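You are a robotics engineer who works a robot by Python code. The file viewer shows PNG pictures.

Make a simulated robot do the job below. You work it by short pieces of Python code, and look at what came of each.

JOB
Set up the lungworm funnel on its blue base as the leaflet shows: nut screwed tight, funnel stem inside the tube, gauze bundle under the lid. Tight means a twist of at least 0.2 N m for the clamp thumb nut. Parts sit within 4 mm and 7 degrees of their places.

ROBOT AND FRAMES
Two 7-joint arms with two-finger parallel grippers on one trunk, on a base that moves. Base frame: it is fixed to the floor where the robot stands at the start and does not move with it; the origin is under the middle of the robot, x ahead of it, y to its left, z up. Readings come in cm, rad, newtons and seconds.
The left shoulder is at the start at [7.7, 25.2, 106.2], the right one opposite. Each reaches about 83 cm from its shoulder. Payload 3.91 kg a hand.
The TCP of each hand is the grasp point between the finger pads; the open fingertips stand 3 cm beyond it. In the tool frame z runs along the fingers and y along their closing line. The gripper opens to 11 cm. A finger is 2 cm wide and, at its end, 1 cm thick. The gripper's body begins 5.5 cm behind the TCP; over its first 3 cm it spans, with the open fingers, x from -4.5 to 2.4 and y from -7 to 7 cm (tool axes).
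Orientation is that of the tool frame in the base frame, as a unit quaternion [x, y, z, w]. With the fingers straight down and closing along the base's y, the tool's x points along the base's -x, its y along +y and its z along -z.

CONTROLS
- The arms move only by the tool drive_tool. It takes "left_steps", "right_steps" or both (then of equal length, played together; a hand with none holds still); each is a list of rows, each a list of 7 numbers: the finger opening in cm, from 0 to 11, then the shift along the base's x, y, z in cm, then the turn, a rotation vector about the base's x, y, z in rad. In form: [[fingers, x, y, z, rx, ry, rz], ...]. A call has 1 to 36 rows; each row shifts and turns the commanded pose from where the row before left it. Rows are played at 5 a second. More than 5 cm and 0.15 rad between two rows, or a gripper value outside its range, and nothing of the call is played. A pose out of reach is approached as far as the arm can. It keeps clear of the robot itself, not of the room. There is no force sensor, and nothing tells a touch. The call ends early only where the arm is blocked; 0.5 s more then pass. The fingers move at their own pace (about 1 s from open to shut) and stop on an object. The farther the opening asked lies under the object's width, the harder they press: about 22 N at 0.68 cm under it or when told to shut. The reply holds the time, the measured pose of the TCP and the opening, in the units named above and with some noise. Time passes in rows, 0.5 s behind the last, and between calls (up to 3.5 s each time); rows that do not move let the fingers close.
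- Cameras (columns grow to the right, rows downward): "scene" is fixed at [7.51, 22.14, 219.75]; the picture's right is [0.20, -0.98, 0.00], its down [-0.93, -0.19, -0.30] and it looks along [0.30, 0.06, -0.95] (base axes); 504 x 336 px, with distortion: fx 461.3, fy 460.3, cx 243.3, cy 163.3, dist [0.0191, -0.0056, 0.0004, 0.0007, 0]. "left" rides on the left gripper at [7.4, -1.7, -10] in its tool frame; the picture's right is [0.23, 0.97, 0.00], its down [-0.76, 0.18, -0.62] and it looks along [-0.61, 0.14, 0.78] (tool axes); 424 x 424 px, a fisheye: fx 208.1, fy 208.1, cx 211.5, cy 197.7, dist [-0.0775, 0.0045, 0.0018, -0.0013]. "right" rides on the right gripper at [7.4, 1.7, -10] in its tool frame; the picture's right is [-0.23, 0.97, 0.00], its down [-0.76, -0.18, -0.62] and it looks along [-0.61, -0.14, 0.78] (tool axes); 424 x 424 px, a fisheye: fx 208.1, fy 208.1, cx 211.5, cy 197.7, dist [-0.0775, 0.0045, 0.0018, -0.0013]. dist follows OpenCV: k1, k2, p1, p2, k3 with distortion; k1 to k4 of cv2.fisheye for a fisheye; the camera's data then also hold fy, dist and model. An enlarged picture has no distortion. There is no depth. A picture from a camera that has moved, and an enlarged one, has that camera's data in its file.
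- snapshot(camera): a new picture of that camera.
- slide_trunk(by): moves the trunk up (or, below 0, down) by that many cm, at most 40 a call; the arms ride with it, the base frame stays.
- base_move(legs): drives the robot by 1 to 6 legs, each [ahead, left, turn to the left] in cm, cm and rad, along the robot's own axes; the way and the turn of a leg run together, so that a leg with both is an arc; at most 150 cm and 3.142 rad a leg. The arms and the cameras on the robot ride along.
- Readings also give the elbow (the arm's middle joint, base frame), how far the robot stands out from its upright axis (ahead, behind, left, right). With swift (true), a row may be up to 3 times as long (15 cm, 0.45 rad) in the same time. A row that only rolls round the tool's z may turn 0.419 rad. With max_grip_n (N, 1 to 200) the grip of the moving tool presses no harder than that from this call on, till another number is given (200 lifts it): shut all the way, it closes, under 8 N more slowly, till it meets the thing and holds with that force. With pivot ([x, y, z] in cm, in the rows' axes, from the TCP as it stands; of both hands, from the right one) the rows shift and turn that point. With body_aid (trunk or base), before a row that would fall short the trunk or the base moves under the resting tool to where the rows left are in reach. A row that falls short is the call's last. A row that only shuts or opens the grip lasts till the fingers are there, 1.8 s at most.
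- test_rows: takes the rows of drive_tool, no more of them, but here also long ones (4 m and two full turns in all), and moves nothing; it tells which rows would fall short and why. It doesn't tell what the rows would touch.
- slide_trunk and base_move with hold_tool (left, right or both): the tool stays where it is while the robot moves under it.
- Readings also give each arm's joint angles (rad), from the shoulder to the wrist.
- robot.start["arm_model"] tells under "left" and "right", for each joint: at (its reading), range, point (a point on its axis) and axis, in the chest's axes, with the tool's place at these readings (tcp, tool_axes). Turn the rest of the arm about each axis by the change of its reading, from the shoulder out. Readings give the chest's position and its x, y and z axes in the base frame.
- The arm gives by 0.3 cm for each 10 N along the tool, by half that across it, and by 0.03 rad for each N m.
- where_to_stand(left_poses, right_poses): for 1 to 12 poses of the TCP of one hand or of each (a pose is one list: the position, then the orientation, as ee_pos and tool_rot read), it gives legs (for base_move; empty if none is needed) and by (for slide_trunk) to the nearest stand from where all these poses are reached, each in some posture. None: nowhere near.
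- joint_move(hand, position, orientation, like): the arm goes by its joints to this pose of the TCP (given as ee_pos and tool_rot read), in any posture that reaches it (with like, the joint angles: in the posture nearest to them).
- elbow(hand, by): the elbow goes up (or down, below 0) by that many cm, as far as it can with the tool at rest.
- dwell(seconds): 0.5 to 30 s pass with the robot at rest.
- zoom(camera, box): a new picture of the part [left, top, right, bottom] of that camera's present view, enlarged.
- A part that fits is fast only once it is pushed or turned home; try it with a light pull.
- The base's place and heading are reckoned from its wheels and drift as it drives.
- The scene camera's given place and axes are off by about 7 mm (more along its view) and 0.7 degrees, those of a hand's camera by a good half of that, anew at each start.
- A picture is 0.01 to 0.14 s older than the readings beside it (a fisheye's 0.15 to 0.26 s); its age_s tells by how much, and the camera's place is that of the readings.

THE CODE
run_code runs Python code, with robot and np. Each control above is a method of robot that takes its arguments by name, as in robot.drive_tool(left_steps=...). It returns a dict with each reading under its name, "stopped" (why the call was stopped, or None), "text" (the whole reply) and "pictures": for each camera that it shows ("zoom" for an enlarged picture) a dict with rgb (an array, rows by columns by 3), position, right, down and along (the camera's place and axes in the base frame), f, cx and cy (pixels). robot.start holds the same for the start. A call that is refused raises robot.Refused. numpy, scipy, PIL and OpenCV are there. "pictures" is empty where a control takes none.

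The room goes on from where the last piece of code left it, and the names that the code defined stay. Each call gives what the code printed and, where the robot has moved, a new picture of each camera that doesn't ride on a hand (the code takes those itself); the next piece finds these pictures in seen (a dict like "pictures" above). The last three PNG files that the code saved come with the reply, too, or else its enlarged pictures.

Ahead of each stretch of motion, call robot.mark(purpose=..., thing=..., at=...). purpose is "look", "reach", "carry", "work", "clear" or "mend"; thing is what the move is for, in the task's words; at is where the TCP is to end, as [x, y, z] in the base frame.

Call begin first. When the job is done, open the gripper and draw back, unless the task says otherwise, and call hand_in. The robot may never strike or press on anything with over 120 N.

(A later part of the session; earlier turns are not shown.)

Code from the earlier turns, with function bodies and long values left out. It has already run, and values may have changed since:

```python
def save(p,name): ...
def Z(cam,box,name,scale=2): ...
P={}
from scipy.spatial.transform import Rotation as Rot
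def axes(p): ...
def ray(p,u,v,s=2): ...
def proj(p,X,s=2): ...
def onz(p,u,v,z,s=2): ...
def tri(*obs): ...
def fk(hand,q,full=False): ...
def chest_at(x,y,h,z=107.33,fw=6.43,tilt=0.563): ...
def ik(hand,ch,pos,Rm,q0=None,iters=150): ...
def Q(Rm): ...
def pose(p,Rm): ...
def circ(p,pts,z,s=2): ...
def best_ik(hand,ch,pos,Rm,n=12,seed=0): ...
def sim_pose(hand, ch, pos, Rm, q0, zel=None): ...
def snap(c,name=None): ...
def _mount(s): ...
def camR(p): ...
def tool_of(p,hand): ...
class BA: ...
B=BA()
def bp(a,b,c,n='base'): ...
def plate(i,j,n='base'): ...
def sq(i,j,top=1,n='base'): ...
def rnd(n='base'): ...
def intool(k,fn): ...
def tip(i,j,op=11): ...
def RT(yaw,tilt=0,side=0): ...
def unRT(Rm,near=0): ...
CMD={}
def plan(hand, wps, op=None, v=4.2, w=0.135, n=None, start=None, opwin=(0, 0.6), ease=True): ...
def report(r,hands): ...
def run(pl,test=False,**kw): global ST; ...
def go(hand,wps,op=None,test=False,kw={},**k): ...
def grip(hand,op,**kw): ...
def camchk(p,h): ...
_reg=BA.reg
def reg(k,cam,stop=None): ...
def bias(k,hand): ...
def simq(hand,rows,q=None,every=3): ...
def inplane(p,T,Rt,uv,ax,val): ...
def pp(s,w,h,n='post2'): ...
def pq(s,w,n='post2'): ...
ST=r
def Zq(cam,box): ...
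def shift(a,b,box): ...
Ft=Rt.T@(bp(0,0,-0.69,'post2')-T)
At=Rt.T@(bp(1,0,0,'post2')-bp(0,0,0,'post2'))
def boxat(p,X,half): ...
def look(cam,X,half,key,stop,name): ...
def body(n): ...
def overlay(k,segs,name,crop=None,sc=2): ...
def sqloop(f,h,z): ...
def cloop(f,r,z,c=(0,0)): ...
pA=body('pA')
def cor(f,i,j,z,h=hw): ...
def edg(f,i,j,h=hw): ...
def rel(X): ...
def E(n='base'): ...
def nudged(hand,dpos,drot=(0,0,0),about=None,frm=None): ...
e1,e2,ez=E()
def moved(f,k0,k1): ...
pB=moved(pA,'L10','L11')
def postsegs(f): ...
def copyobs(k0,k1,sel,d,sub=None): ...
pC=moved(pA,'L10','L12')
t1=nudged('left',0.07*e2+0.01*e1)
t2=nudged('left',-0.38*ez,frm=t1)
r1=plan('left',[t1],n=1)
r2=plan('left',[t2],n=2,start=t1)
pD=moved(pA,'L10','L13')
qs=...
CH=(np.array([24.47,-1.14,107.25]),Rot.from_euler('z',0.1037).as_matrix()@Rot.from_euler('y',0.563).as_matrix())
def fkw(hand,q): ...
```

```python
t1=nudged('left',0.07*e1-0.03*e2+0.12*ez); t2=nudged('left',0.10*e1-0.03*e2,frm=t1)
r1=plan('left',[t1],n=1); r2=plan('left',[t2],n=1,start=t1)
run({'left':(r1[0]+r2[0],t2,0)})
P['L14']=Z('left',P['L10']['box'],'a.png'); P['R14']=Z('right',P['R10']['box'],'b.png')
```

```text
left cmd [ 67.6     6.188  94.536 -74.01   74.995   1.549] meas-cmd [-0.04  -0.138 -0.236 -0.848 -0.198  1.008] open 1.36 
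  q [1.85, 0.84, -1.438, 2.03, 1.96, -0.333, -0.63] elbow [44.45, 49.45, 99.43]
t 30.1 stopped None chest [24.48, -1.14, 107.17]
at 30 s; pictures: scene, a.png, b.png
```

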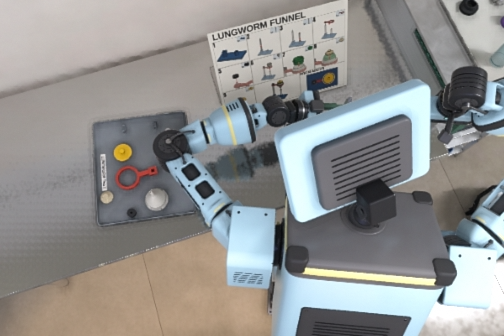

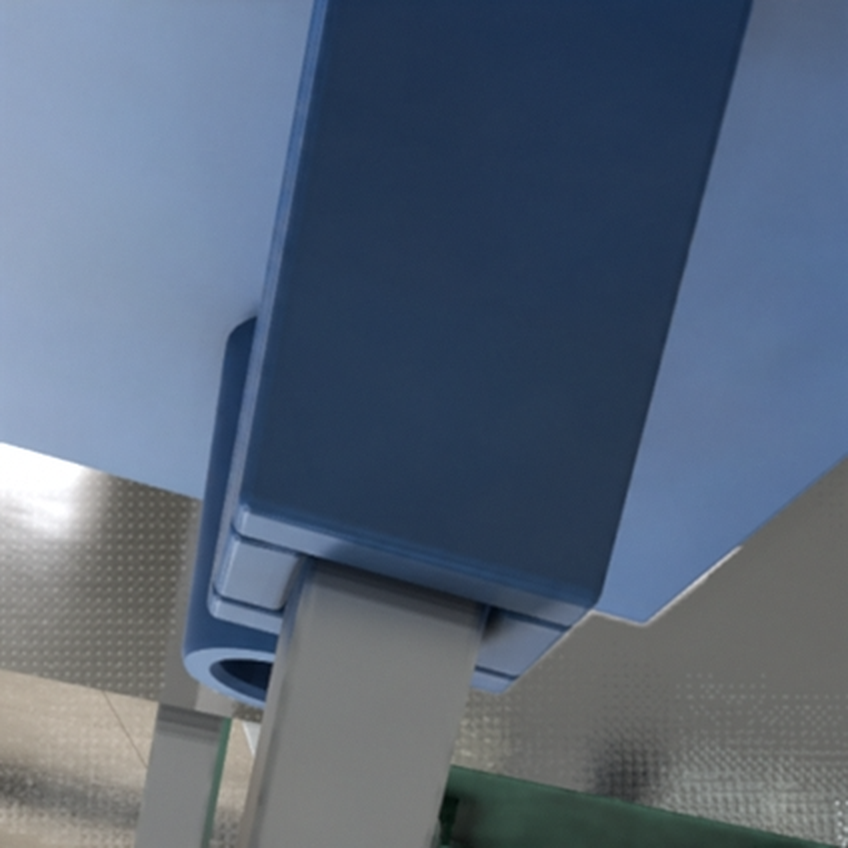

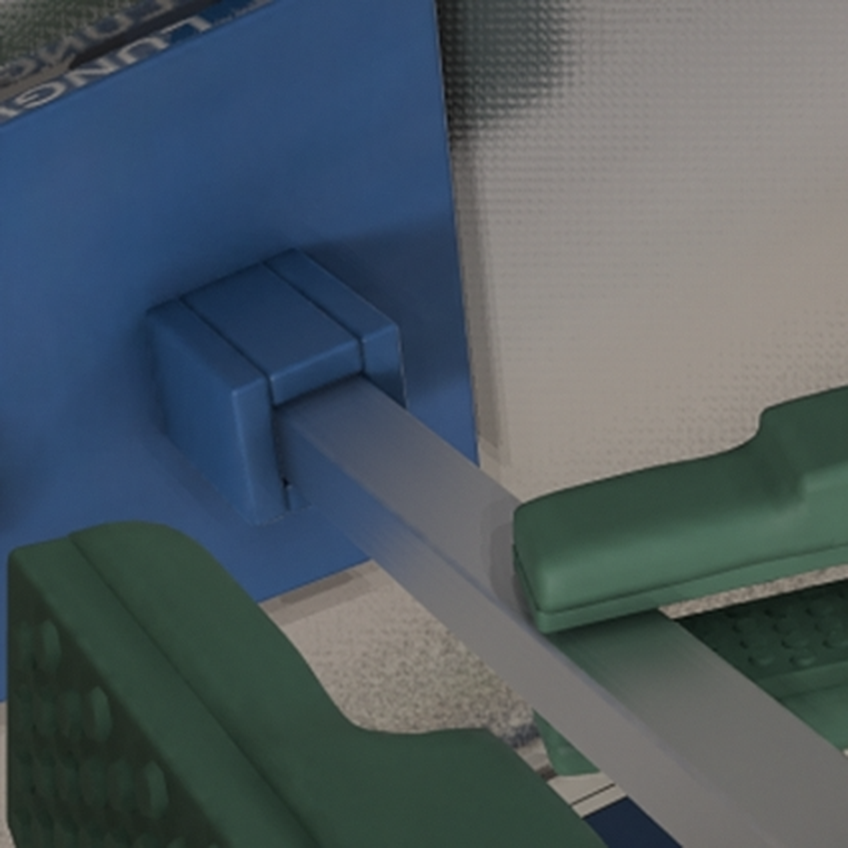

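```python
robot.mark(purpose='work',thing='post',at=[67.6,6.2,90.4])
t=nudged('left',-3.4*ez+0.03*e2)
go('left',[t],n=6)
P['L15']=Z('left',[170,60,290,200],'a.png'); P['R15']=Z('right',P['R10']['box'],'b.png'); camchk(P['L15'],'left')
print('R socket',shift(P['R14'],P['R15'],(130,230,330,380)))
```

```text
left cmd [ 67.591   6.217  91.136 -74.01   74.995   1.549] meas-cmd [-0.211 -0.037 -0.006 -1.141 -0.021  1.006] open 1.36 
  q [1.745, 0.829, -1.41, 2.002, 1.962, -0.326, -0.724] elbow [44.09, 48.65, 97.14]
t 31.7 stopped None chest [24.49, -1.13, 107.18]
cam-derived - cmd [-0.032 -0.07  -0.051 -0.87  -0.028  0.952]
R socket (array([ 0.078, -0.601], dtype=float32), 0.961)
at 32 s; pictures: scene, a.png, b.png
```

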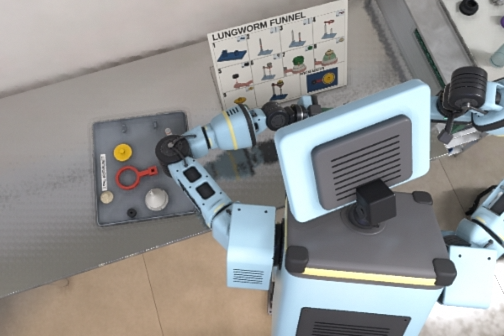

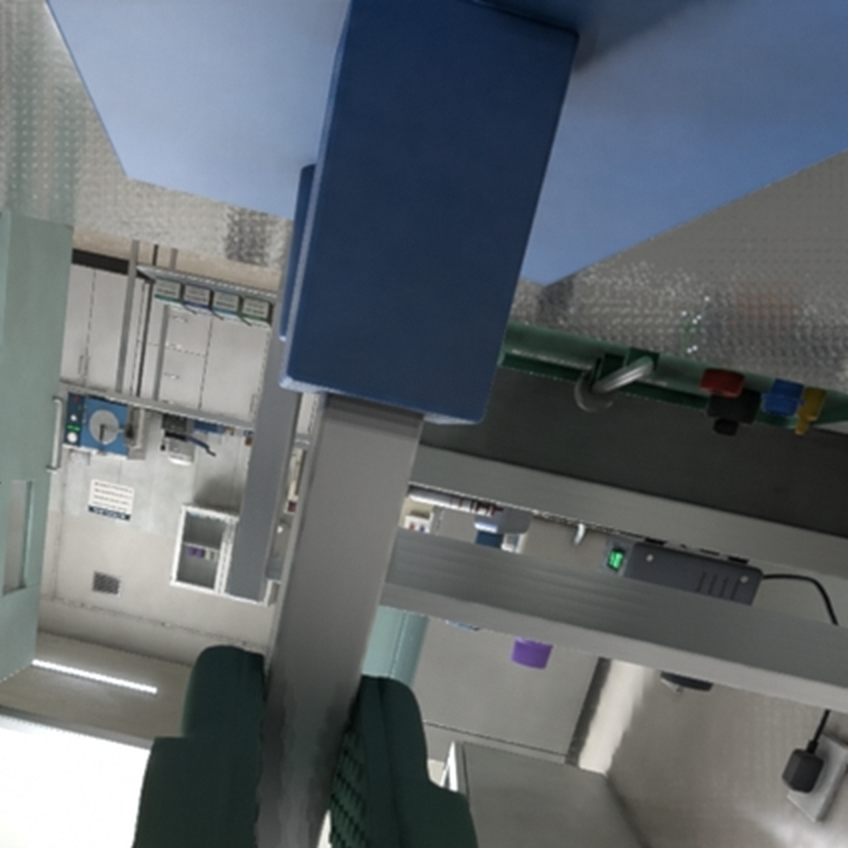

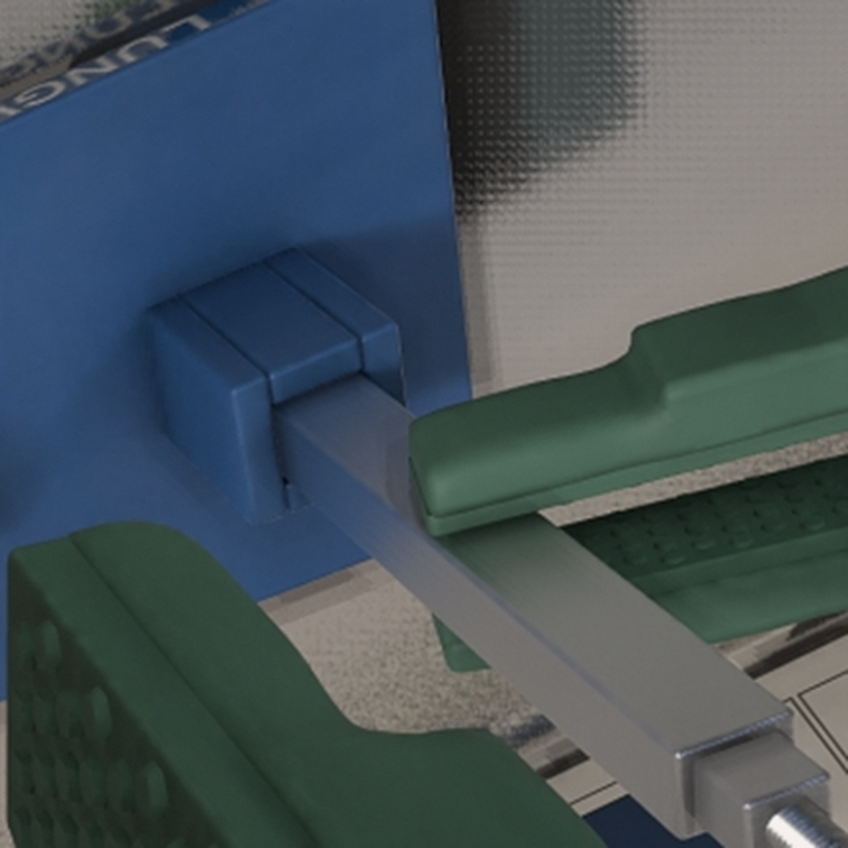

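```python
def height_on(k,uv,a,b):
    o,d=ray(B.view(k),*uv); X=bp(a,b,0); A=np.c_[d[:2]]; s=np.linalg.lstsq(A,X[:2]-o[:2],rcond=None)[0][0]; Y=o+s*d; return rel(Y)
reg('R15','right','sR13')
print('shoulder',height_on('R15',(677,755),-.68,-.68),height_on('R15',(793,712),-.68,.68))
t=nudged('left',-0.95*ez)
go('left',[t],n=3)
P['L16']=Z('left',[170,60,290,200],'a.png'); P['R16']=Z('right',P['R10']['box'],'b.png'); camchk(P['L16'],'left')
print('R socket',shift(P['R15'],P['R16'],(130,230,330,380)))
```

```text
shoulder [-0.748 -0.561 16.473] [-0.744  0.781 16.421]
left cmd [ 67.591   6.217  90.186 -74.01   74.995   1.549] meas-cmd [-0.091  0.003  0.354 -1.115  0.391  1.143] open 1.36 
  q [1.712, 0.824, -1.389, 1.99, 1.976, -0.333, -0.759] elbow [44.15, 48.82, 96.52]
t 32.5 stopped None chest [24.43, -1.2, 107.21]
cam-derived - cmd [-0.081  0.016  0.392 -1.053  0.371  1.227]
R socket (array([-0.091,  0.561], dtype=float32), 0.973)
at 33 s; pictures: scene, a.png, b.png
```

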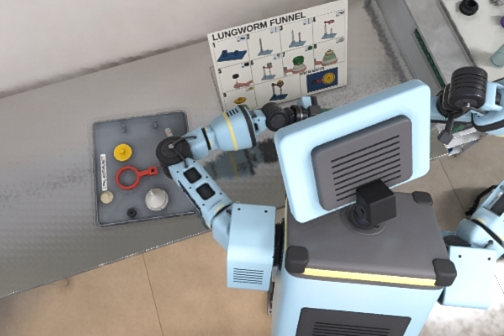

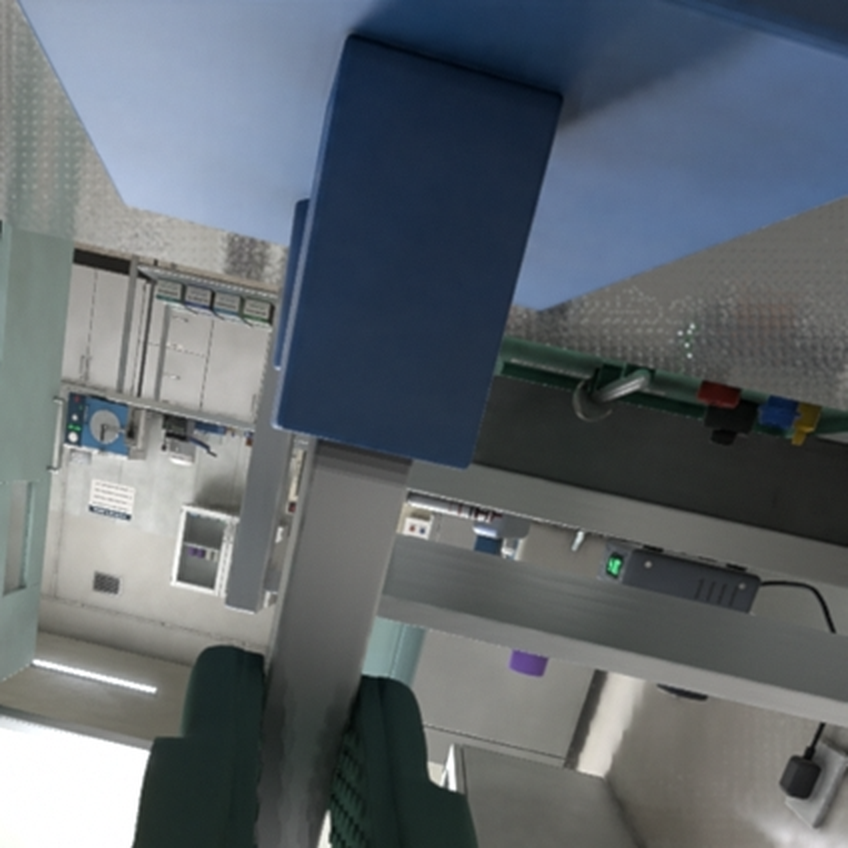

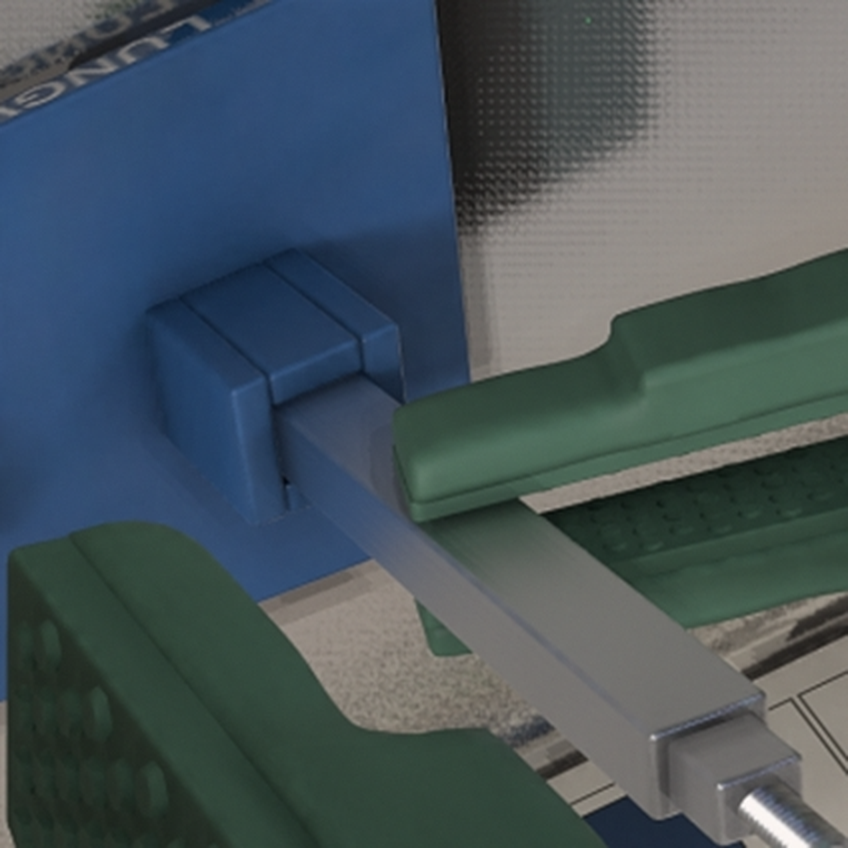

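```python
reg('R16','right','sR13')
print('shoulder',height_on('R16',(654,737),-.68,-.68),height_on('R16',(765,695),-.68,.68))
t=nudged('left',0.65*ez)
go('left',[t],n=2)
P['L17']=Z('left',[170,60,290,200],'a.png'); P['R17']=Z('right',P['R10']['box'],'b.png'); camchk(P['L17'],'left')
print('R socket',shift(P['R16'],P['R17'],(130,230,330,380)),'top',shift(P['R16'],P['R17'],(640,700,820,840)),'finger',shift(P['R16'],P['R17'],(400,400,520,520)))
```

```text
shoulder [-0.743 -0.57  15.731] [-0.728  0.756 15.658]
left cmd [ 67.591   6.217  90.836 -74.01   74.995   1.549] meas-cmd [-0.021  0.043 -0.086 -0.372  0.013  0.418] open 1.36 
  q [1.738, 0.827, -1.419, 1.993, 1.995, -0.323, -0.764] elbow [43.95, 48.78, 97.14]
t 33.4 stopped None chest [24.48, -1.22, 107.38]
cam-derived - cmd [ 0.104 -0.061 -0.028 -0.606  0.048  0.698]
R socket (array([ 2.563, -0.988], dtype=float32), 0.904) top (array([8.329, 3.989], dtype=float32), 0.989) finger (array([6.802, 1.472], dtype=float32), 0.969)
at 33 s; pictures: scene, a.png, b.png
```

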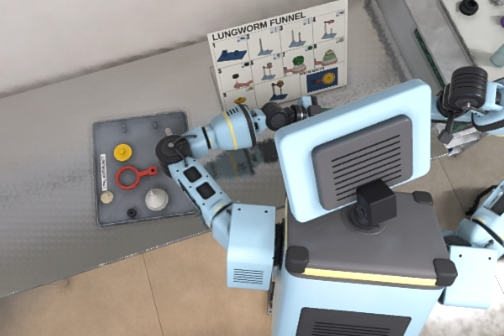

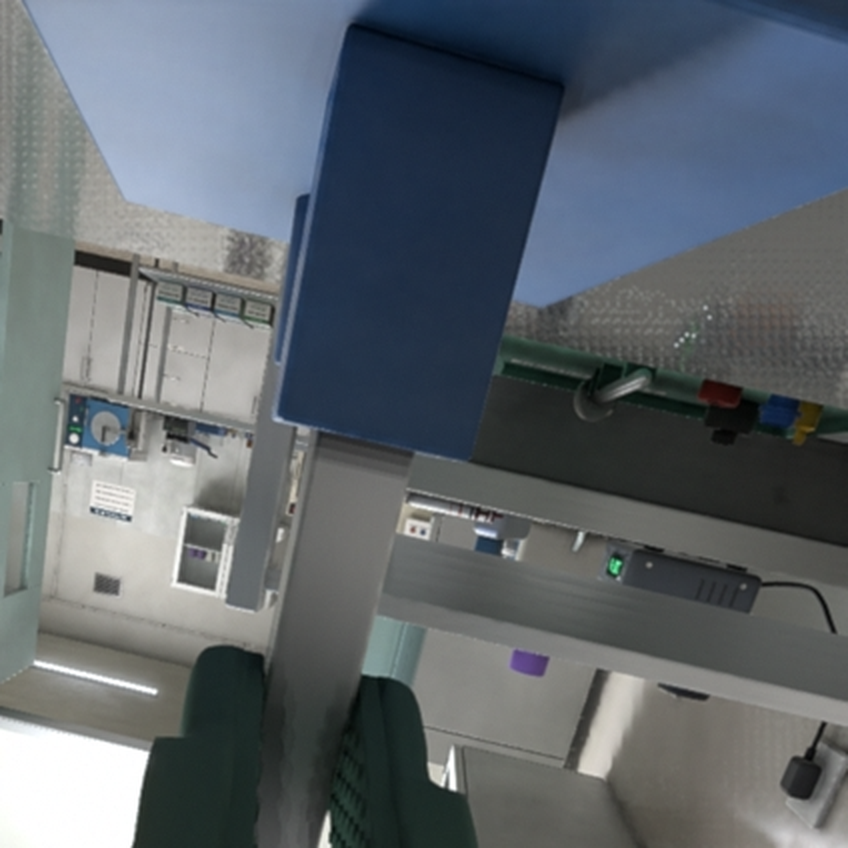

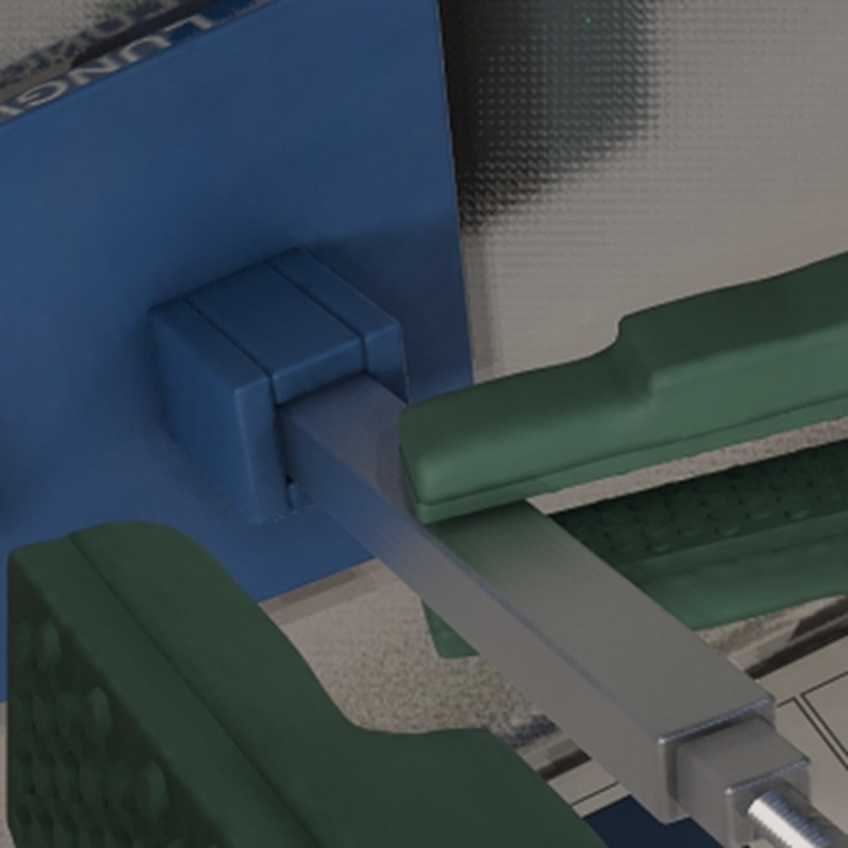

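```python
t=nudged('left',0.3*ez)
go('left',[t],n=1)
P['L18']=Z('left',[170,60,290,200],'a.png'); P['R18']=Z('right',P['R10']['box'],'b.png'); camchk(P['L18'],'left')
print('R socket',shift(P['R17'],P['R18'],(130,230,330,380)),'top',shift(P['R17'],P['R18'],(640,700,820,840)),'finger',shift(P['R17'],P['R18'],(400,400,520,520)))
print('L socket',shift(P['L16'],P['L17'],(300,10,600,130)),shift(P['L17'],P['L18'],(300,10,600,130)))
```

```text
left cmd [ 67.591   6.217  91.136 -74.01   74.995   1.549] meas-cmd [ 0.079  0.033 -0.056 -0.372  0.013  0.418] open 1.36 
  q [1.745, 0.829, -1.419, 1.995, 1.993, -0.323, -0.756] elbow [43.93, 48.71, 97.44]
t 33.8 stopped None chest [24.48, -1.22, 107.38]
cam-derived - cmd [-0.017 -0.023 -0.017 -0.493  0.165  0.445]
R socket (array([-0.858,  0.023], dtype=float32), 0.944) top (array([6.967, 5.31 ], dtype=float32), 0.967) finger (array([4.319, 3.792], dtype=float32), 0.988)
L socket (array([  1.332, -10.623], dtype=float32), 0.994) (array([  5.067, -24.682], dtype=float32), 0.993)
at 34 s; pictures: scene, a.png, b.png
```

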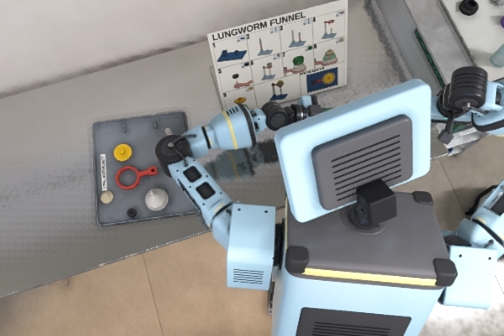

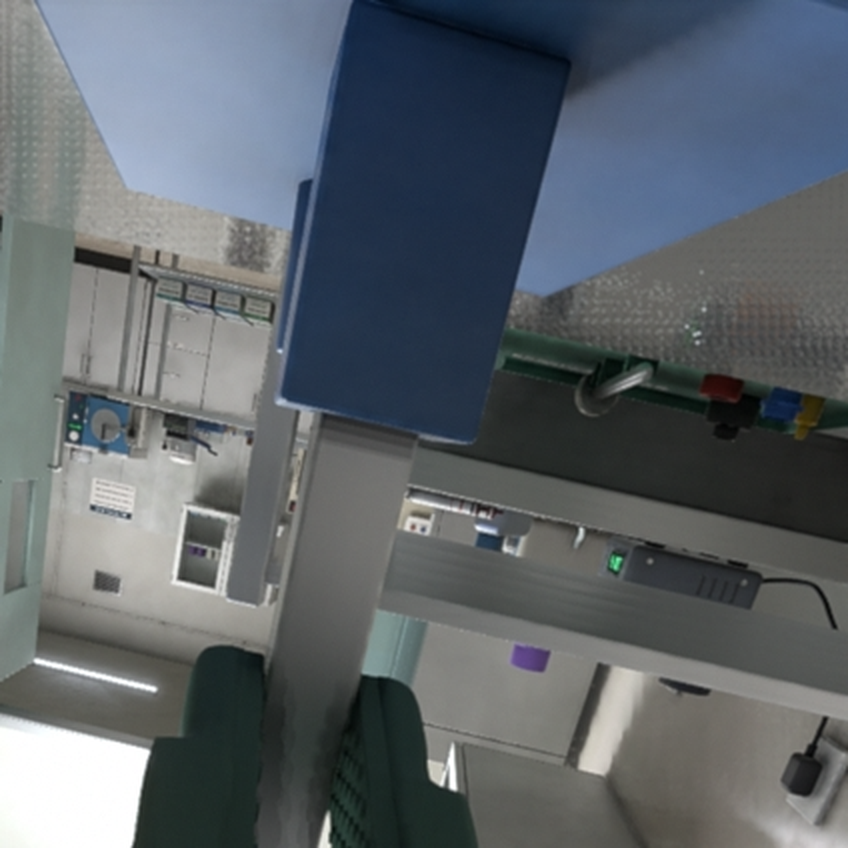

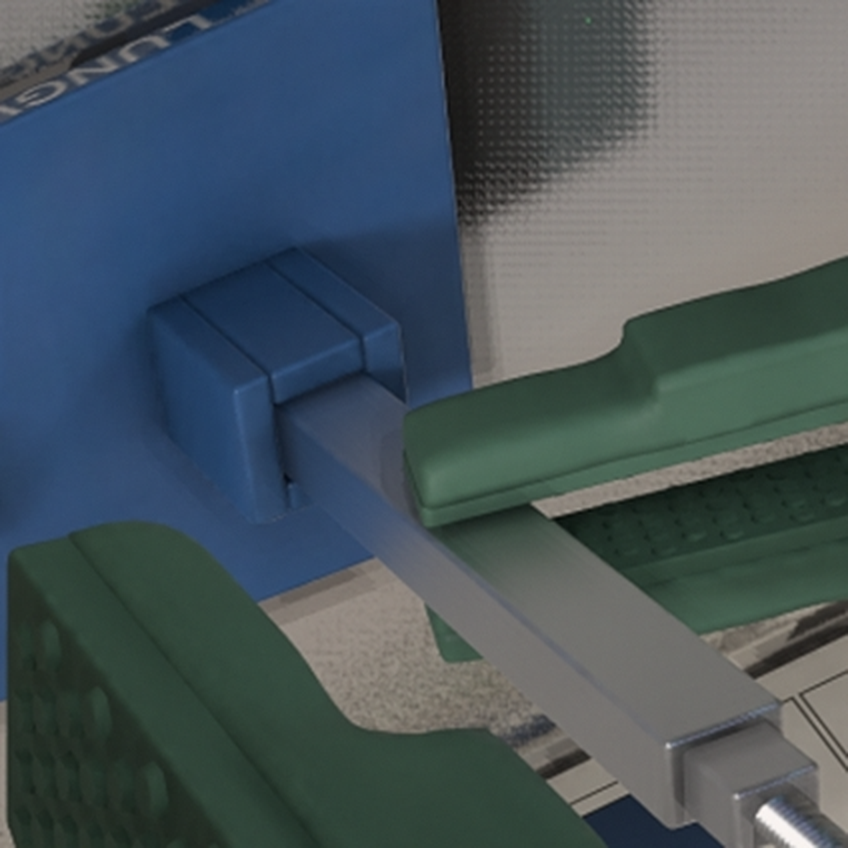

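```python
def reg(k,cam,stop=None):
    new=stop and stop not in B.par; _reg(B,k,cam,stop)
    if new: B.par[stop][2][:]=[.08]*3+[.0018]*3
reg('L16','left','sL16')
for f,uv in ((sq(-1,1,0),(349,34)),(sq(1,1,0),(562,94)),(sq(-1,1),(277,427)),(sq(1,1),(471,469)),(plate(-1,-1),(122,206)),(plate(1,-1),(536,309))): B.pt('L16',f,uv,2,tag='sq')
pE=moved(pA,'L10','L16')
reg('R16','right','sR16'); copyobs('R13','R16',lambda o:o[5][:2]=='sq',shift(P['R13'],P['R16'],(130,230,330,380))[0])
B.pt('R16',lambda:pE(-.68,-.68,B['pdim'][0]),(654,737),2,tag='sh');B.pt('R16',lambda:pE(-.68,.68,B['pdim'][0]),(765,695),2,tag='sh')
B.solve(); B.show('left','pdim','bdim','base')
print(B.sd(lambda:rel(pE(0,0,0))),rel(pE(0,0,16)))
```

```text
big Sb2 plate-11 [ 0.3 -3.8]
  big R10 e [-1.  -6.6]
rms 0.72 383
left [ 0.1133 -0.1267 -0.5136  0.0032  0.0008  0.0068] +- [0.034 0.048 0.054 0.001 0.001 0.001]
pdim [15.8986  0.6678] +- [0.075 0.013]
bdim [  5.4215   3.9863 -12.8822   4.142    2.9402   1.2927  -7.9979] +- [0.013 0.019 0.029 0.017 0.033 0.004 0.026]
base [68.3637  3.8793 81.383   0.3052] +- [0.037 0.048 0.055 0.001]
(array([0.036, 0.063, 0.045]), array([0.015, 0.04 , 0.018])) [-0.067  0.058 16.044]
at 34 s; pictures: none, as the robot has not moved
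```

```python
t1=CMD['left'].copy(); t1[2]=90.05; t2=t1.copy(); t2[2]=90.62
r1=plan('left',[t1],n=3); r2=plan('left',[t2],n=1,start=t1)
run({'left':(r1[0]+[[0,0,0,0,0,0,0]]+r2[0],t2,0)})
P['L19']=Z('left',[170,60,290,200],'a.png'); print('L socket vs pressed',shift(P['L16'],P['L19'],(300,10,600,130)))
B.show('tube','lab1')
tb=B['tube']; back=nudged('left',4.5*e2+1.5*ez)
wp=[back,[62,22,98,-62,45,0],[56,44,99,-38,10,0],[tb[0],tb[1],95.5,-27,0,0]]
go('left',wp,4.0,test=True); simq('left',plan('left',wp)[0],every=2);
```

```text
left cmd [ 67.591   6.217  90.62  -74.01   74.995   1.549] meas-cmd [-0.011  0.043 -0.14  -0.932  0.21   1.025] open 1.36 
  q [1.73, 0.826, -1.412, 1.991, 1.984, -0.323, -0.763] elbow [44.01, 48.77, 96.79]
t 35.1 stopped None chest [24.5, -1.21, 107.37]
L socket vs pressed (array([-3.118, -0.726], dtype=float32), 0.993)
tube [53.6676 54.436  90.3586] +- [0.06  0.063 0.092]
lab1 [45.6478 74.7818 80.3939] +- [0.082 0.129 0.146]
[16] every row is in reach
0 [67.  8. 91.] [ 1.699  0.886 -1.358  2.019  2.043 -0.37  -0.813] el [42. 50. 97.] wr [61. 26. 96.] 0.0
2 [65. 15. 94.] [ 1.798  1.093 -1.339  2.128  2.068 -0.5   -0.726] el [ 38.  54. 101.] wr [ 59.  31. 101.] 0.0
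4 [63. 19. 97.] [ 2.054  1.184 -1.424  2.199  1.889 -0.726 -0.372] el [ 36.  55. 106.] wr [ 57.  33. 108.] 0.0
6 [61. 24. 98.] [ 2.195  1.258 -1.428  2.22   1.846 -1.01  -0.208] el [ 33.  56. 108.] wr [ 55.  35. 112.] 0.0
8 [59. 31. 99.] [ 2.283  1.351 -1.427  2.196  1.843 -1.292 -0.149] el [ 30.  57. 108.] wr [ 54.  38. 115.] 0.0
10 [57. 39. 99.] [ 2.334  1.426 -1.43   2.117  1.819 -1.554 -0.14 ] el [ 28.  57. 108.] wr [ 53.  42. 117.] 0.0
12 [55. 47. 99.] [ 2.349  1.487 -1.443  1.993  1.756 -1.751 -0.182] el [ 26.  57. 108.] wr [ 53.  48. 118.] 0.0
14 [54. 53. 96.] [ 2.313  1.538 -1.484  1.873  1.662 -1.803 -0.253] el [ 24.  57. 107.] wr [ 54.  53. 115.] 0.0
15 [54. 54. 96.] [ 2.302  1.547 -1.495  1.842  1.642 -1.805 -0.271] el [ 24.  57. 107.] wr [ 54.  54. 115.] 0.0
at 35 s; pictures: scene, a.png
```

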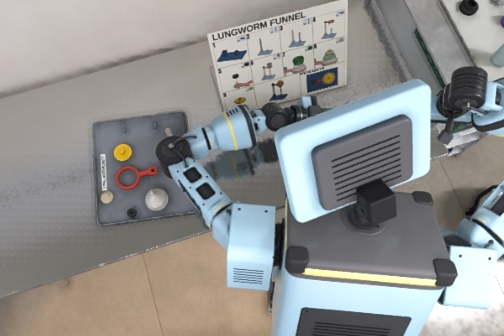

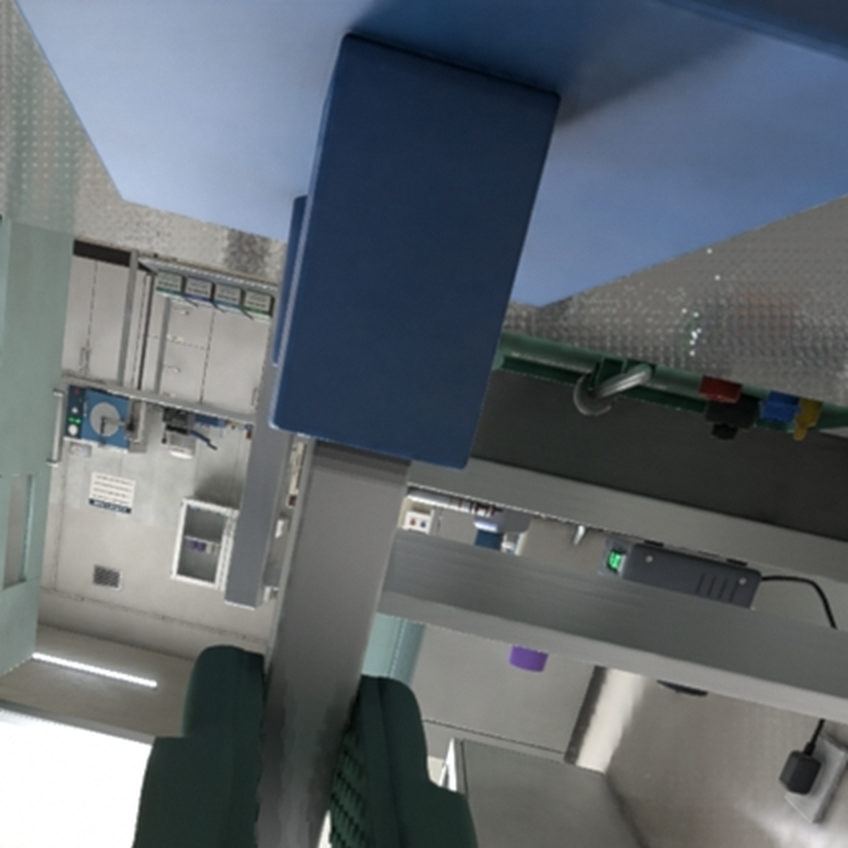

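```python
back=nudged('left',3.0*e2+3.5*ez); back[3:]=[-72,72,0]
wp=[back,[63,19,99,-64,48,0],[56.5,42,99,-40,11,0],[tb[0]+0.15,tb[1],95.0,-27,0,0]]
robot.mark(purpose='clear',thing='post',at=[float(a) for a in back[:3]])
grip('left',4.0)
simq('left',plan('left',wp)[0][:6],every=1)
robot.mark(purpose='reach',thing='tube',at=[float(tb[0]),float(tb[1]),90.8])
go('left',wp,4.0)
L20=snap('left','a.png'); camchk(L20,'left')
look('left',tb-[0,0,3],42,'L20','sL20','b.png')
look('right',bp(0,-1.5,9),42,'R20','sR20','c.png')
```

```text
left cmd [ 67.591   6.217  90.62  -74.01   74.995   1.549] meas-cmd [-0.021  0.043 -0.14  -0.76   0.139  0.805] open 4.04 
  q [1.728, 0.826, -1.412, 1.991, 1.984, -0.323, -0.764] elbow [44.01, 48.77, 96.79]
t 35.7 stopped None chest [24.46, -1.2, 107.38]
0 [67.  7. 92.] [ 1.774  0.868 -1.407  2.02   2.    -0.362 -0.722] el [43. 50. 98.] wr [62. 25. 98.] 0.0
1 [66. 10. 95.] [ 1.882  0.95  -1.439  2.08   1.979 -0.411 -0.609] el [ 42.  51. 101.] wr [ 61.  27. 101.] 0.0
2 [65. 13. 97.] [ 2.041  1.033 -1.501  2.14   1.916 -0.509 -0.436] el [ 40.  53. 105.] wr [ 59.  29. 105.] 0.0
3 [64. 15. 98.] [ 2.154  1.087 -1.524  2.172  1.884 -0.646 -0.32 ] el [ 39.  54. 107.] wr [ 58.  30. 108.] 0.0
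4 [63. 18. 99.] [ 2.237  1.133 -1.532  2.19   1.874 -0.791 -0.247] el [ 37.  54. 108.] wr [ 57.  31. 111.] 0.0
5 [62. 21. 99.] [ 2.297  1.19  -1.54   2.204  1.869 -0.928 -0.203] el [ 35.  55. 109.] wr [ 56.  33. 113.] 0.0
left cmd [ 53.818  54.436  95.    -27.      0.      0.   ] meas-cmd [-0.088  0.214  0.02  -0.183 -0.111 -0.027] open 4.04 
  q [2.26, 1.543, -1.466, 1.834, 1.635, -1.798, -0.279] elbow [24.05, 57.59, 107.19]
t 39.3 stopped None chest [24.49, -1.19, 107.35]
cam-derived - cmd [ 0.071  0.332 -0.128 -0.131 -0.237  0.067]
at 39 s; pictures: scene, a.png, b.png, c.png
```

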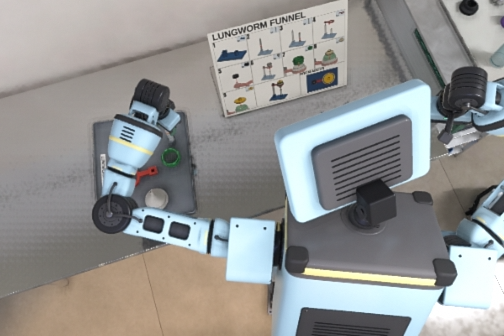

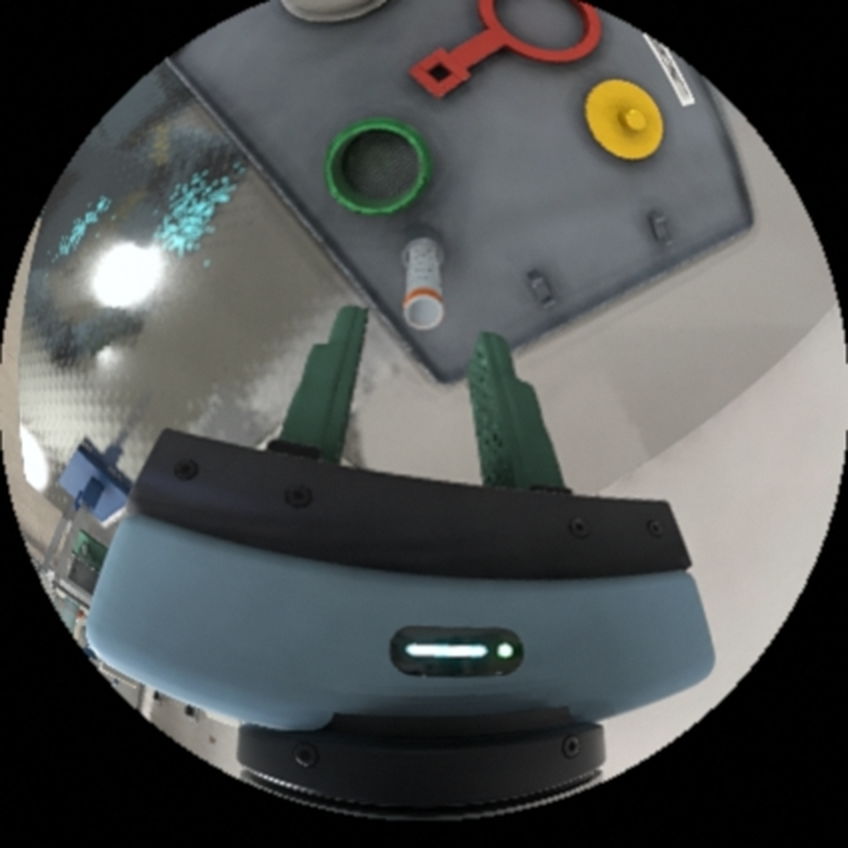

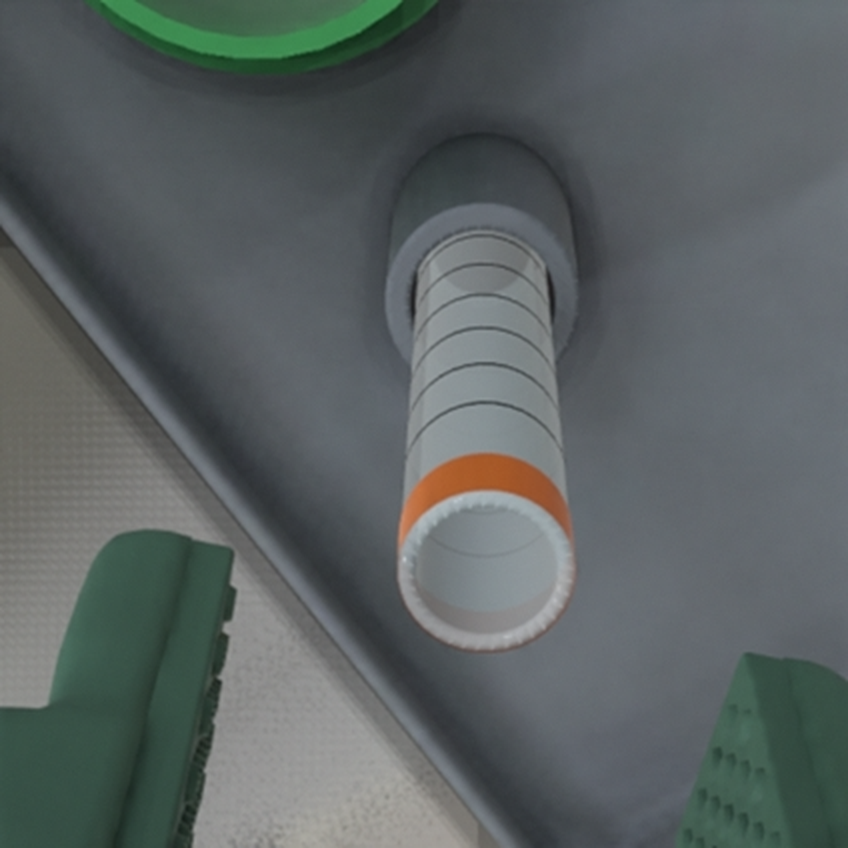

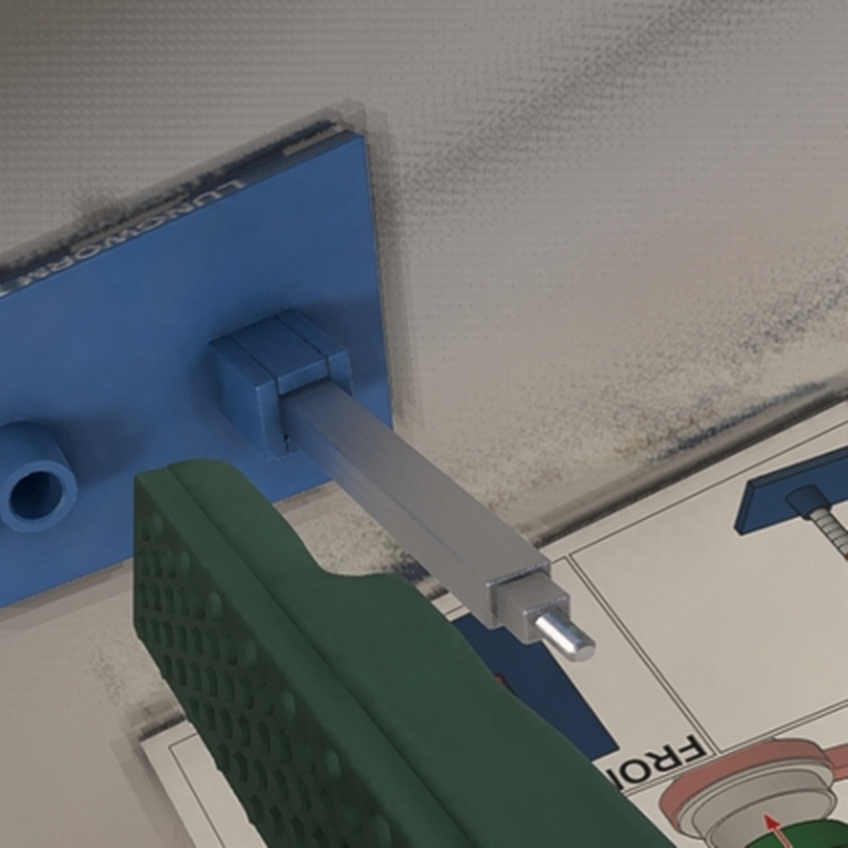

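```python
for k,bx,nm in (('L20s',[158,52,222,114],'a.png'),('L20r',[200,5,262,55],'b.png'),('L20l',[288,32,350,86],'c.png')):
    P[k]=Z('left',bx,nm); reg(k,'left','sL20')
```

```text
at 39 s; pictures: a.png, b.png, c.png
```

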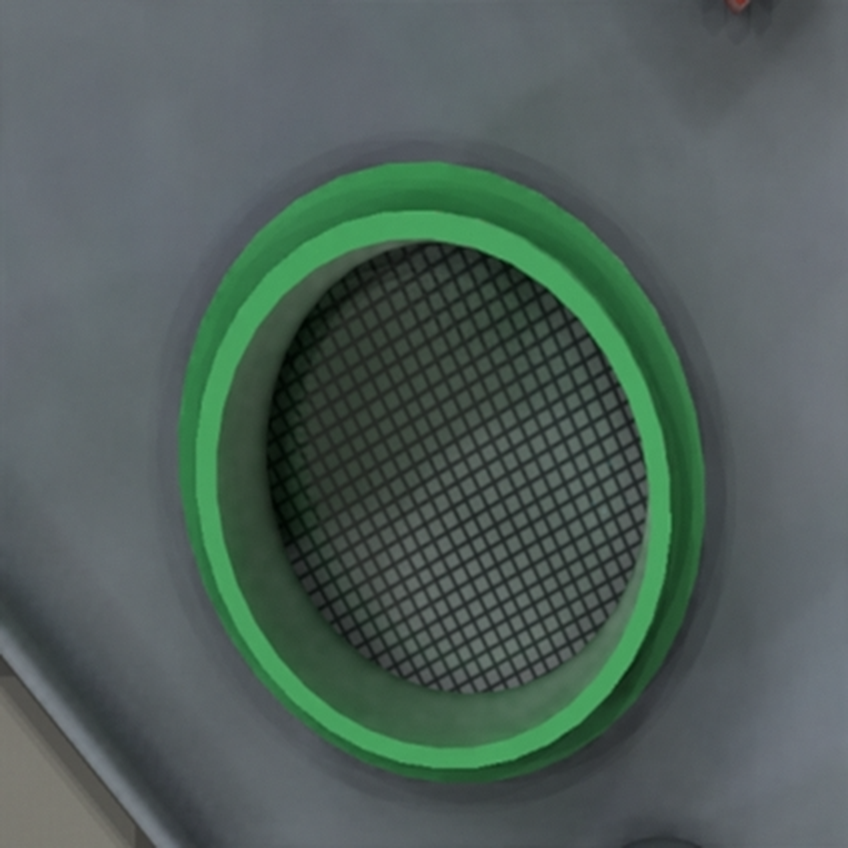

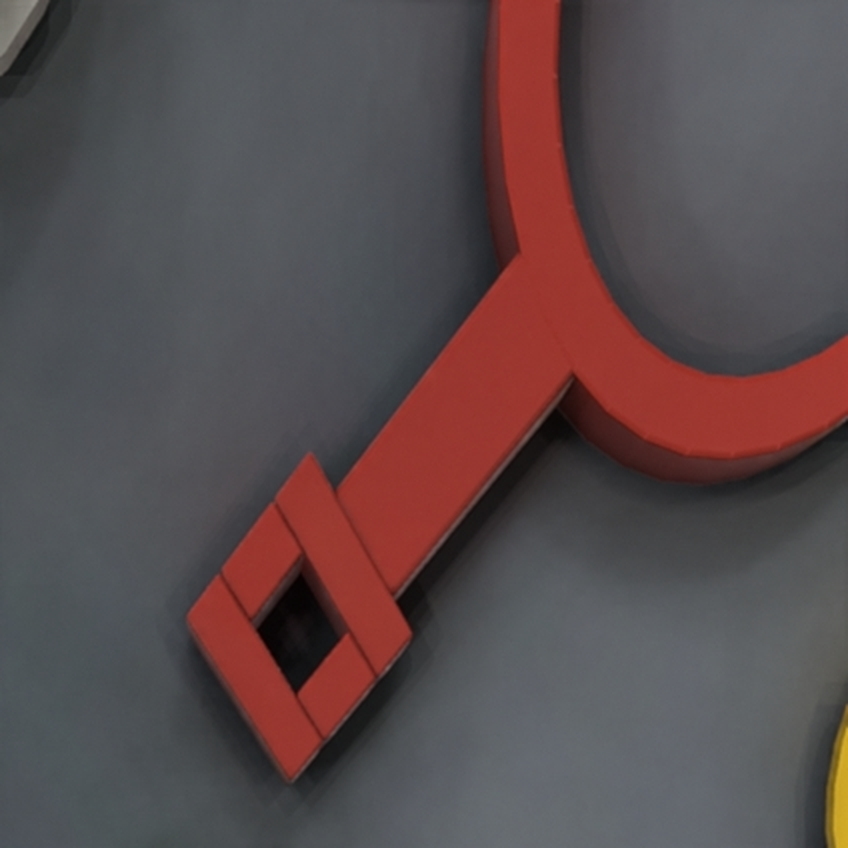

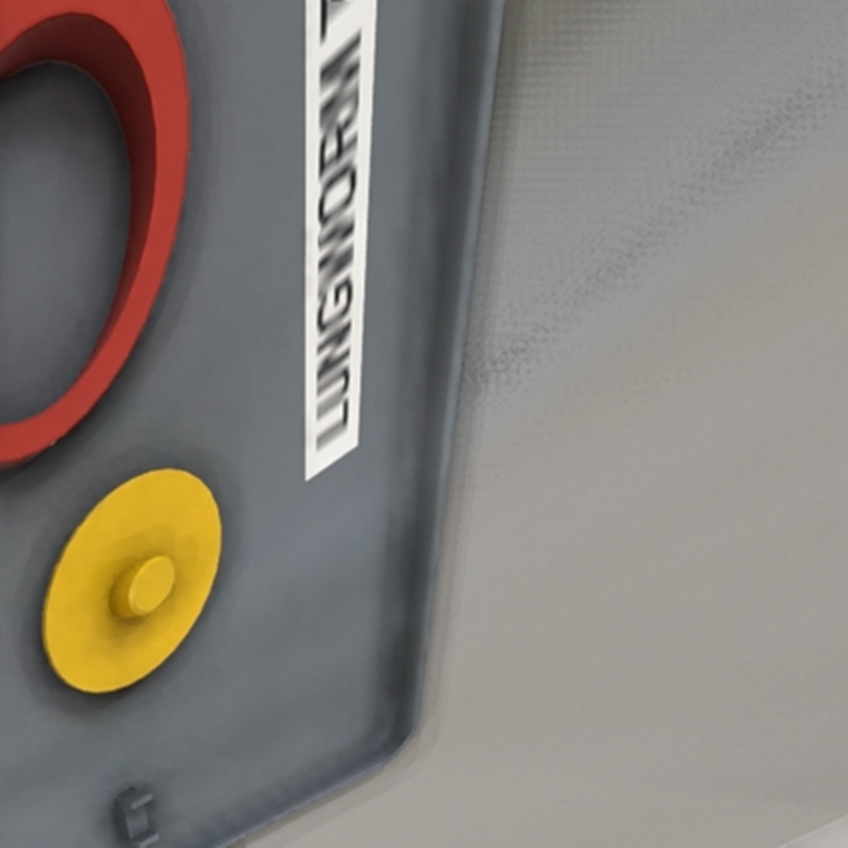

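```python
from scipy.ndimage import map_coordinates, gaussian_filter
def edge_at(k,uv,nrm,w):
    if 'sm' not in P[k]: P[k]['sm']=gaussian_filter(P[k]['rgb'].astype(float),(0.6,0.6,0))
    im=P[k]['sm']; s=np.arange(-w-1,w+1.01,0.5); tg=np.array([-nrm[1],nrm[0]]); prof=0
    for o in (-3,-1.5,0,1.5,3):
        q=(uv+np.outer(s,nrm)+o*tg+0.5)/2-0.5
        if q.min()<1 or q[:,0].max()>im.shape[1]-2 or q[:,1].max()>im.shape[0]-2: return None
        prof=prof+np.array([map_coordinates(im[...,c],[q[:,1],q[:,0]],order=1) for c in range(3)]).T/5
    g=np.linalg.norm(prof[4:]-prof[:-4],axis=1); ss=s[2:-2]; i=g.argmax()
    if i==0 or i==len(g)-1 or g[i]<3: return None
    lo,hi=max(0,i-3),min(len(g),i+4); wt=np.maximum(g[lo:hi]-0.6*g[i],0)
    return uv+nrm*(wt@ss[lo:hi]/wt.sum())
def autoci(k,fn,w=5,rng=(0,360),n=24,sig=2.0,tag='ac'):
    # rng: picture angles (deg, 0 = right, 90 = down) about the projected centre
    c,nr,r=fn(); c=np.array(c,float); nr=np.array(nr,float); a=np.cross(nr,[0.3,1,0.2]); a/=np.linalg.norm(a); b=np.cross(nr,a); p=B.view(k); c2=proj(p,c)[0]; out=[]
    for t in np.linspace(0,2*np.pi,n,endpoint=False):
        u0,u1=proj(p,[c+r*(a*np.cos(t+d)+b*np.sin(t+d)) for d in (0,1e-3)]); ang=np.degrees(np.arctan2(*(u0-c2)[::-1]))
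        if (ang-rng[0])%360>(rng[1]-rng[0]): continue
        tg=(u1-u0)/np.linalg.norm(u1-u0); e=edge_at(k,u0,np.array([-tg[1],tg[0]]),w)
        if e is not None: out.append(e)
    B.obs=[o for o in B.obs if not(o[0]==k and o[5]==tag)]
    if out: B.ci(k,fn,np.array(out),sig,tag)
    return len(out)
UP=np.array([0,0,1.])
for n,uv in dict(bossfr=(291,783),bossnr=(187,620),bossnl=(310,452)).items(): B.pt('L20r',n,uv,3)
B.pt('L20l','lab1',(305,481),2);B.pt('L20l','lab2',(358,445),2);B.pt('L20l','lknob',(152,586),2)
B.add('tr',[0.8,1.2],.1); B.add('hold',[53.6,54.4,83.4],1)
B.ci('L20',lambda:(B['tube'],UP,B['tr'][0]),[(398,570),(486,491),(575,570),(486,651)],2,'tubetop')
B.ci('L20',lambda:(B['hold'],UP,B['tr'][1]),[(386,290),(482,203),(578,290)],2,'hold')
B.ci('St2',lambda:(B['hold'],UP,B['tr'][1]),[(844,372),(893,411),(943,365)],2,'hold')
B.ci('L1t',lambda:(B['hold'],UP,B['tr'][1]),[(110,440),(168,398),(130,461)],3,'hold')
B.add('sieve',[47.8,53.3,83.4,2.7],[1,1,1,.3]); svf=lambda:(B['sieve'][:3],UP,B['sieve'][3])
B.ci('L20s',svf,[(196,460),(415,210),(670,520),(450,767)],2,'sv');B.ci('St4',svf,[(668,520),(748,447),(823,520),(742,594)],2,'sv');B.ci('L1t',svf,[(192,300),(345,163),(395,210),(240,341)],2,'sv');B.ci('L2',svf,[(104,425),(215,335),(279,375),(155,465)],2,'sv')
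B.solve(); B.show('left','sL20','tube','hold','tr','sieve','lab1','lknob','bossfr')
T,Rt=B.tool('L20'); print('tube in tool',Rt.T@(B['tube']-T),Rt.T@(B['hold']-T)); print(bias('L20','left'))
```

```text
big Sb2 plate-11 [ 0.5 -4.5]
  big L4b pl [3.3 5.2]
  big R10 e [-0.9 -6.6]
  big L1t sv [-0.3 -5.4 -2.  -0.6]
rms 0.73 424
left [ 0.0908 -0.0734 -0.5026  0.0033 -0.0005  0.0071] +- [0.033 0.046 0.054 0.001 0.001 0.001]
sL20 [ 0.0064 -0.3215  0.1317 -0.0011  0.     -0.002 ] +- [0.05  0.052 0.056 0.002 0.002 0.001]
tube [53.709  54.633  90.1987] +- [0.053 0.05  0.083]
hold [53.7237 54.632  83.0572] +- [0.061 0.052 0.118]
tr [0.7997 1.171 ] +- [0.01  0.016]
sieve [47.8621 53.5616 83.3313  2.6096] +- [0.051 0.051 0.092 0.011]
lab1 [45.6413 75.0278 80.1625] +- [0.07  0.11  0.135]
lknob [47.0003 69.2692 82.4606] +- [0.06  0.063 0.1  ]
bossfr [44.5497 57.8579 81.3466] +- [0.057 0.056 0.098]
tube in tool [0.233 0.08  4.805] [ 0.194  0.085 11.947]
[ 0.077  0.01   0.003 -0.244 -0.208  0.009]
at 39 s; pictures: none, as the robot has not moved
```

```python
def reg(k,cam,stop=None,contact=False):
    new=stop and stop not in B.par; _reg(B,k,cam,stop)
    if new:
        B.par[stop][2][:]=[.08]*3+[.0018]*3
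        T,Rt=tool_of(P[k],cam); c=CMD[cam]; Tm=np.array(ST[cam+'_ee_pos']); Rm=Rot.from_quat(ST[cam+'_tool_rot']).as_matrix()
        d1=np.r_[Tm-T,Rot.from_matrix(Rm@Rt.T).as_rotvec()]; d2=np.r_[c[:3]-T,Rot.from_matrix(RT(*c[3:])@Rt.T).as_rotvec()]
        m=d1/2 if contact else np.r_[(d1[:3]+d2[:3])/3,0.4*d1[3:]+0.2*d2[3:]]
        B.par[stop][0][:]=m; B.par[stop][1][:]=m; B.par[stop][2][:]=[.07]*3+[.0015]*3
b=bias('L20','left'); tb=B['tube'].copy()
tgt=np.r_[tb[0],tb[1],89.9,-27,0,0]-b*[1,1,0,0,0.7,0.7]; mid=tgt.copy(); mid[2]=93.0
go('left',[mid,tgt],v=2.2)
run({'left':([[0,0,0,0,0,0,0]]*2,CMD['left'].copy(),0)})
P['L21']=Z('left',[170,115,255,205],'a.png'); reg('L21','left','sL21')
```

```text
left cmd [ 53.632  54.623  89.9   -27.      0.145  -0.006] meas-cmd [-0.042  0.057 -0.14  -0.294 -0.284  0.091] open 4.04 
  q [2.159, 1.574, -1.518, 1.868, 1.592, -1.648, -0.286] elbow [22.84, 57.42, 106.24]
t 40.5 stopped None chest [24.47, -1.2, 107.35]
left cmd [ 53.632  54.623  89.9   -27.      0.145  -0.006] meas-cmd [-0.052  0.067 -0.13  -0.294 -0.284  0.091] open 1.51 
  q [2.159, 1.574, -1.518, 1.868, 1.592, -1.646, -0.286] elbow [22.84, 57.42, 106.24]
t 41.5 stopped None chest [24.47, -1.2, 107.35]
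at 42 s; pictures: scene, a.png
```

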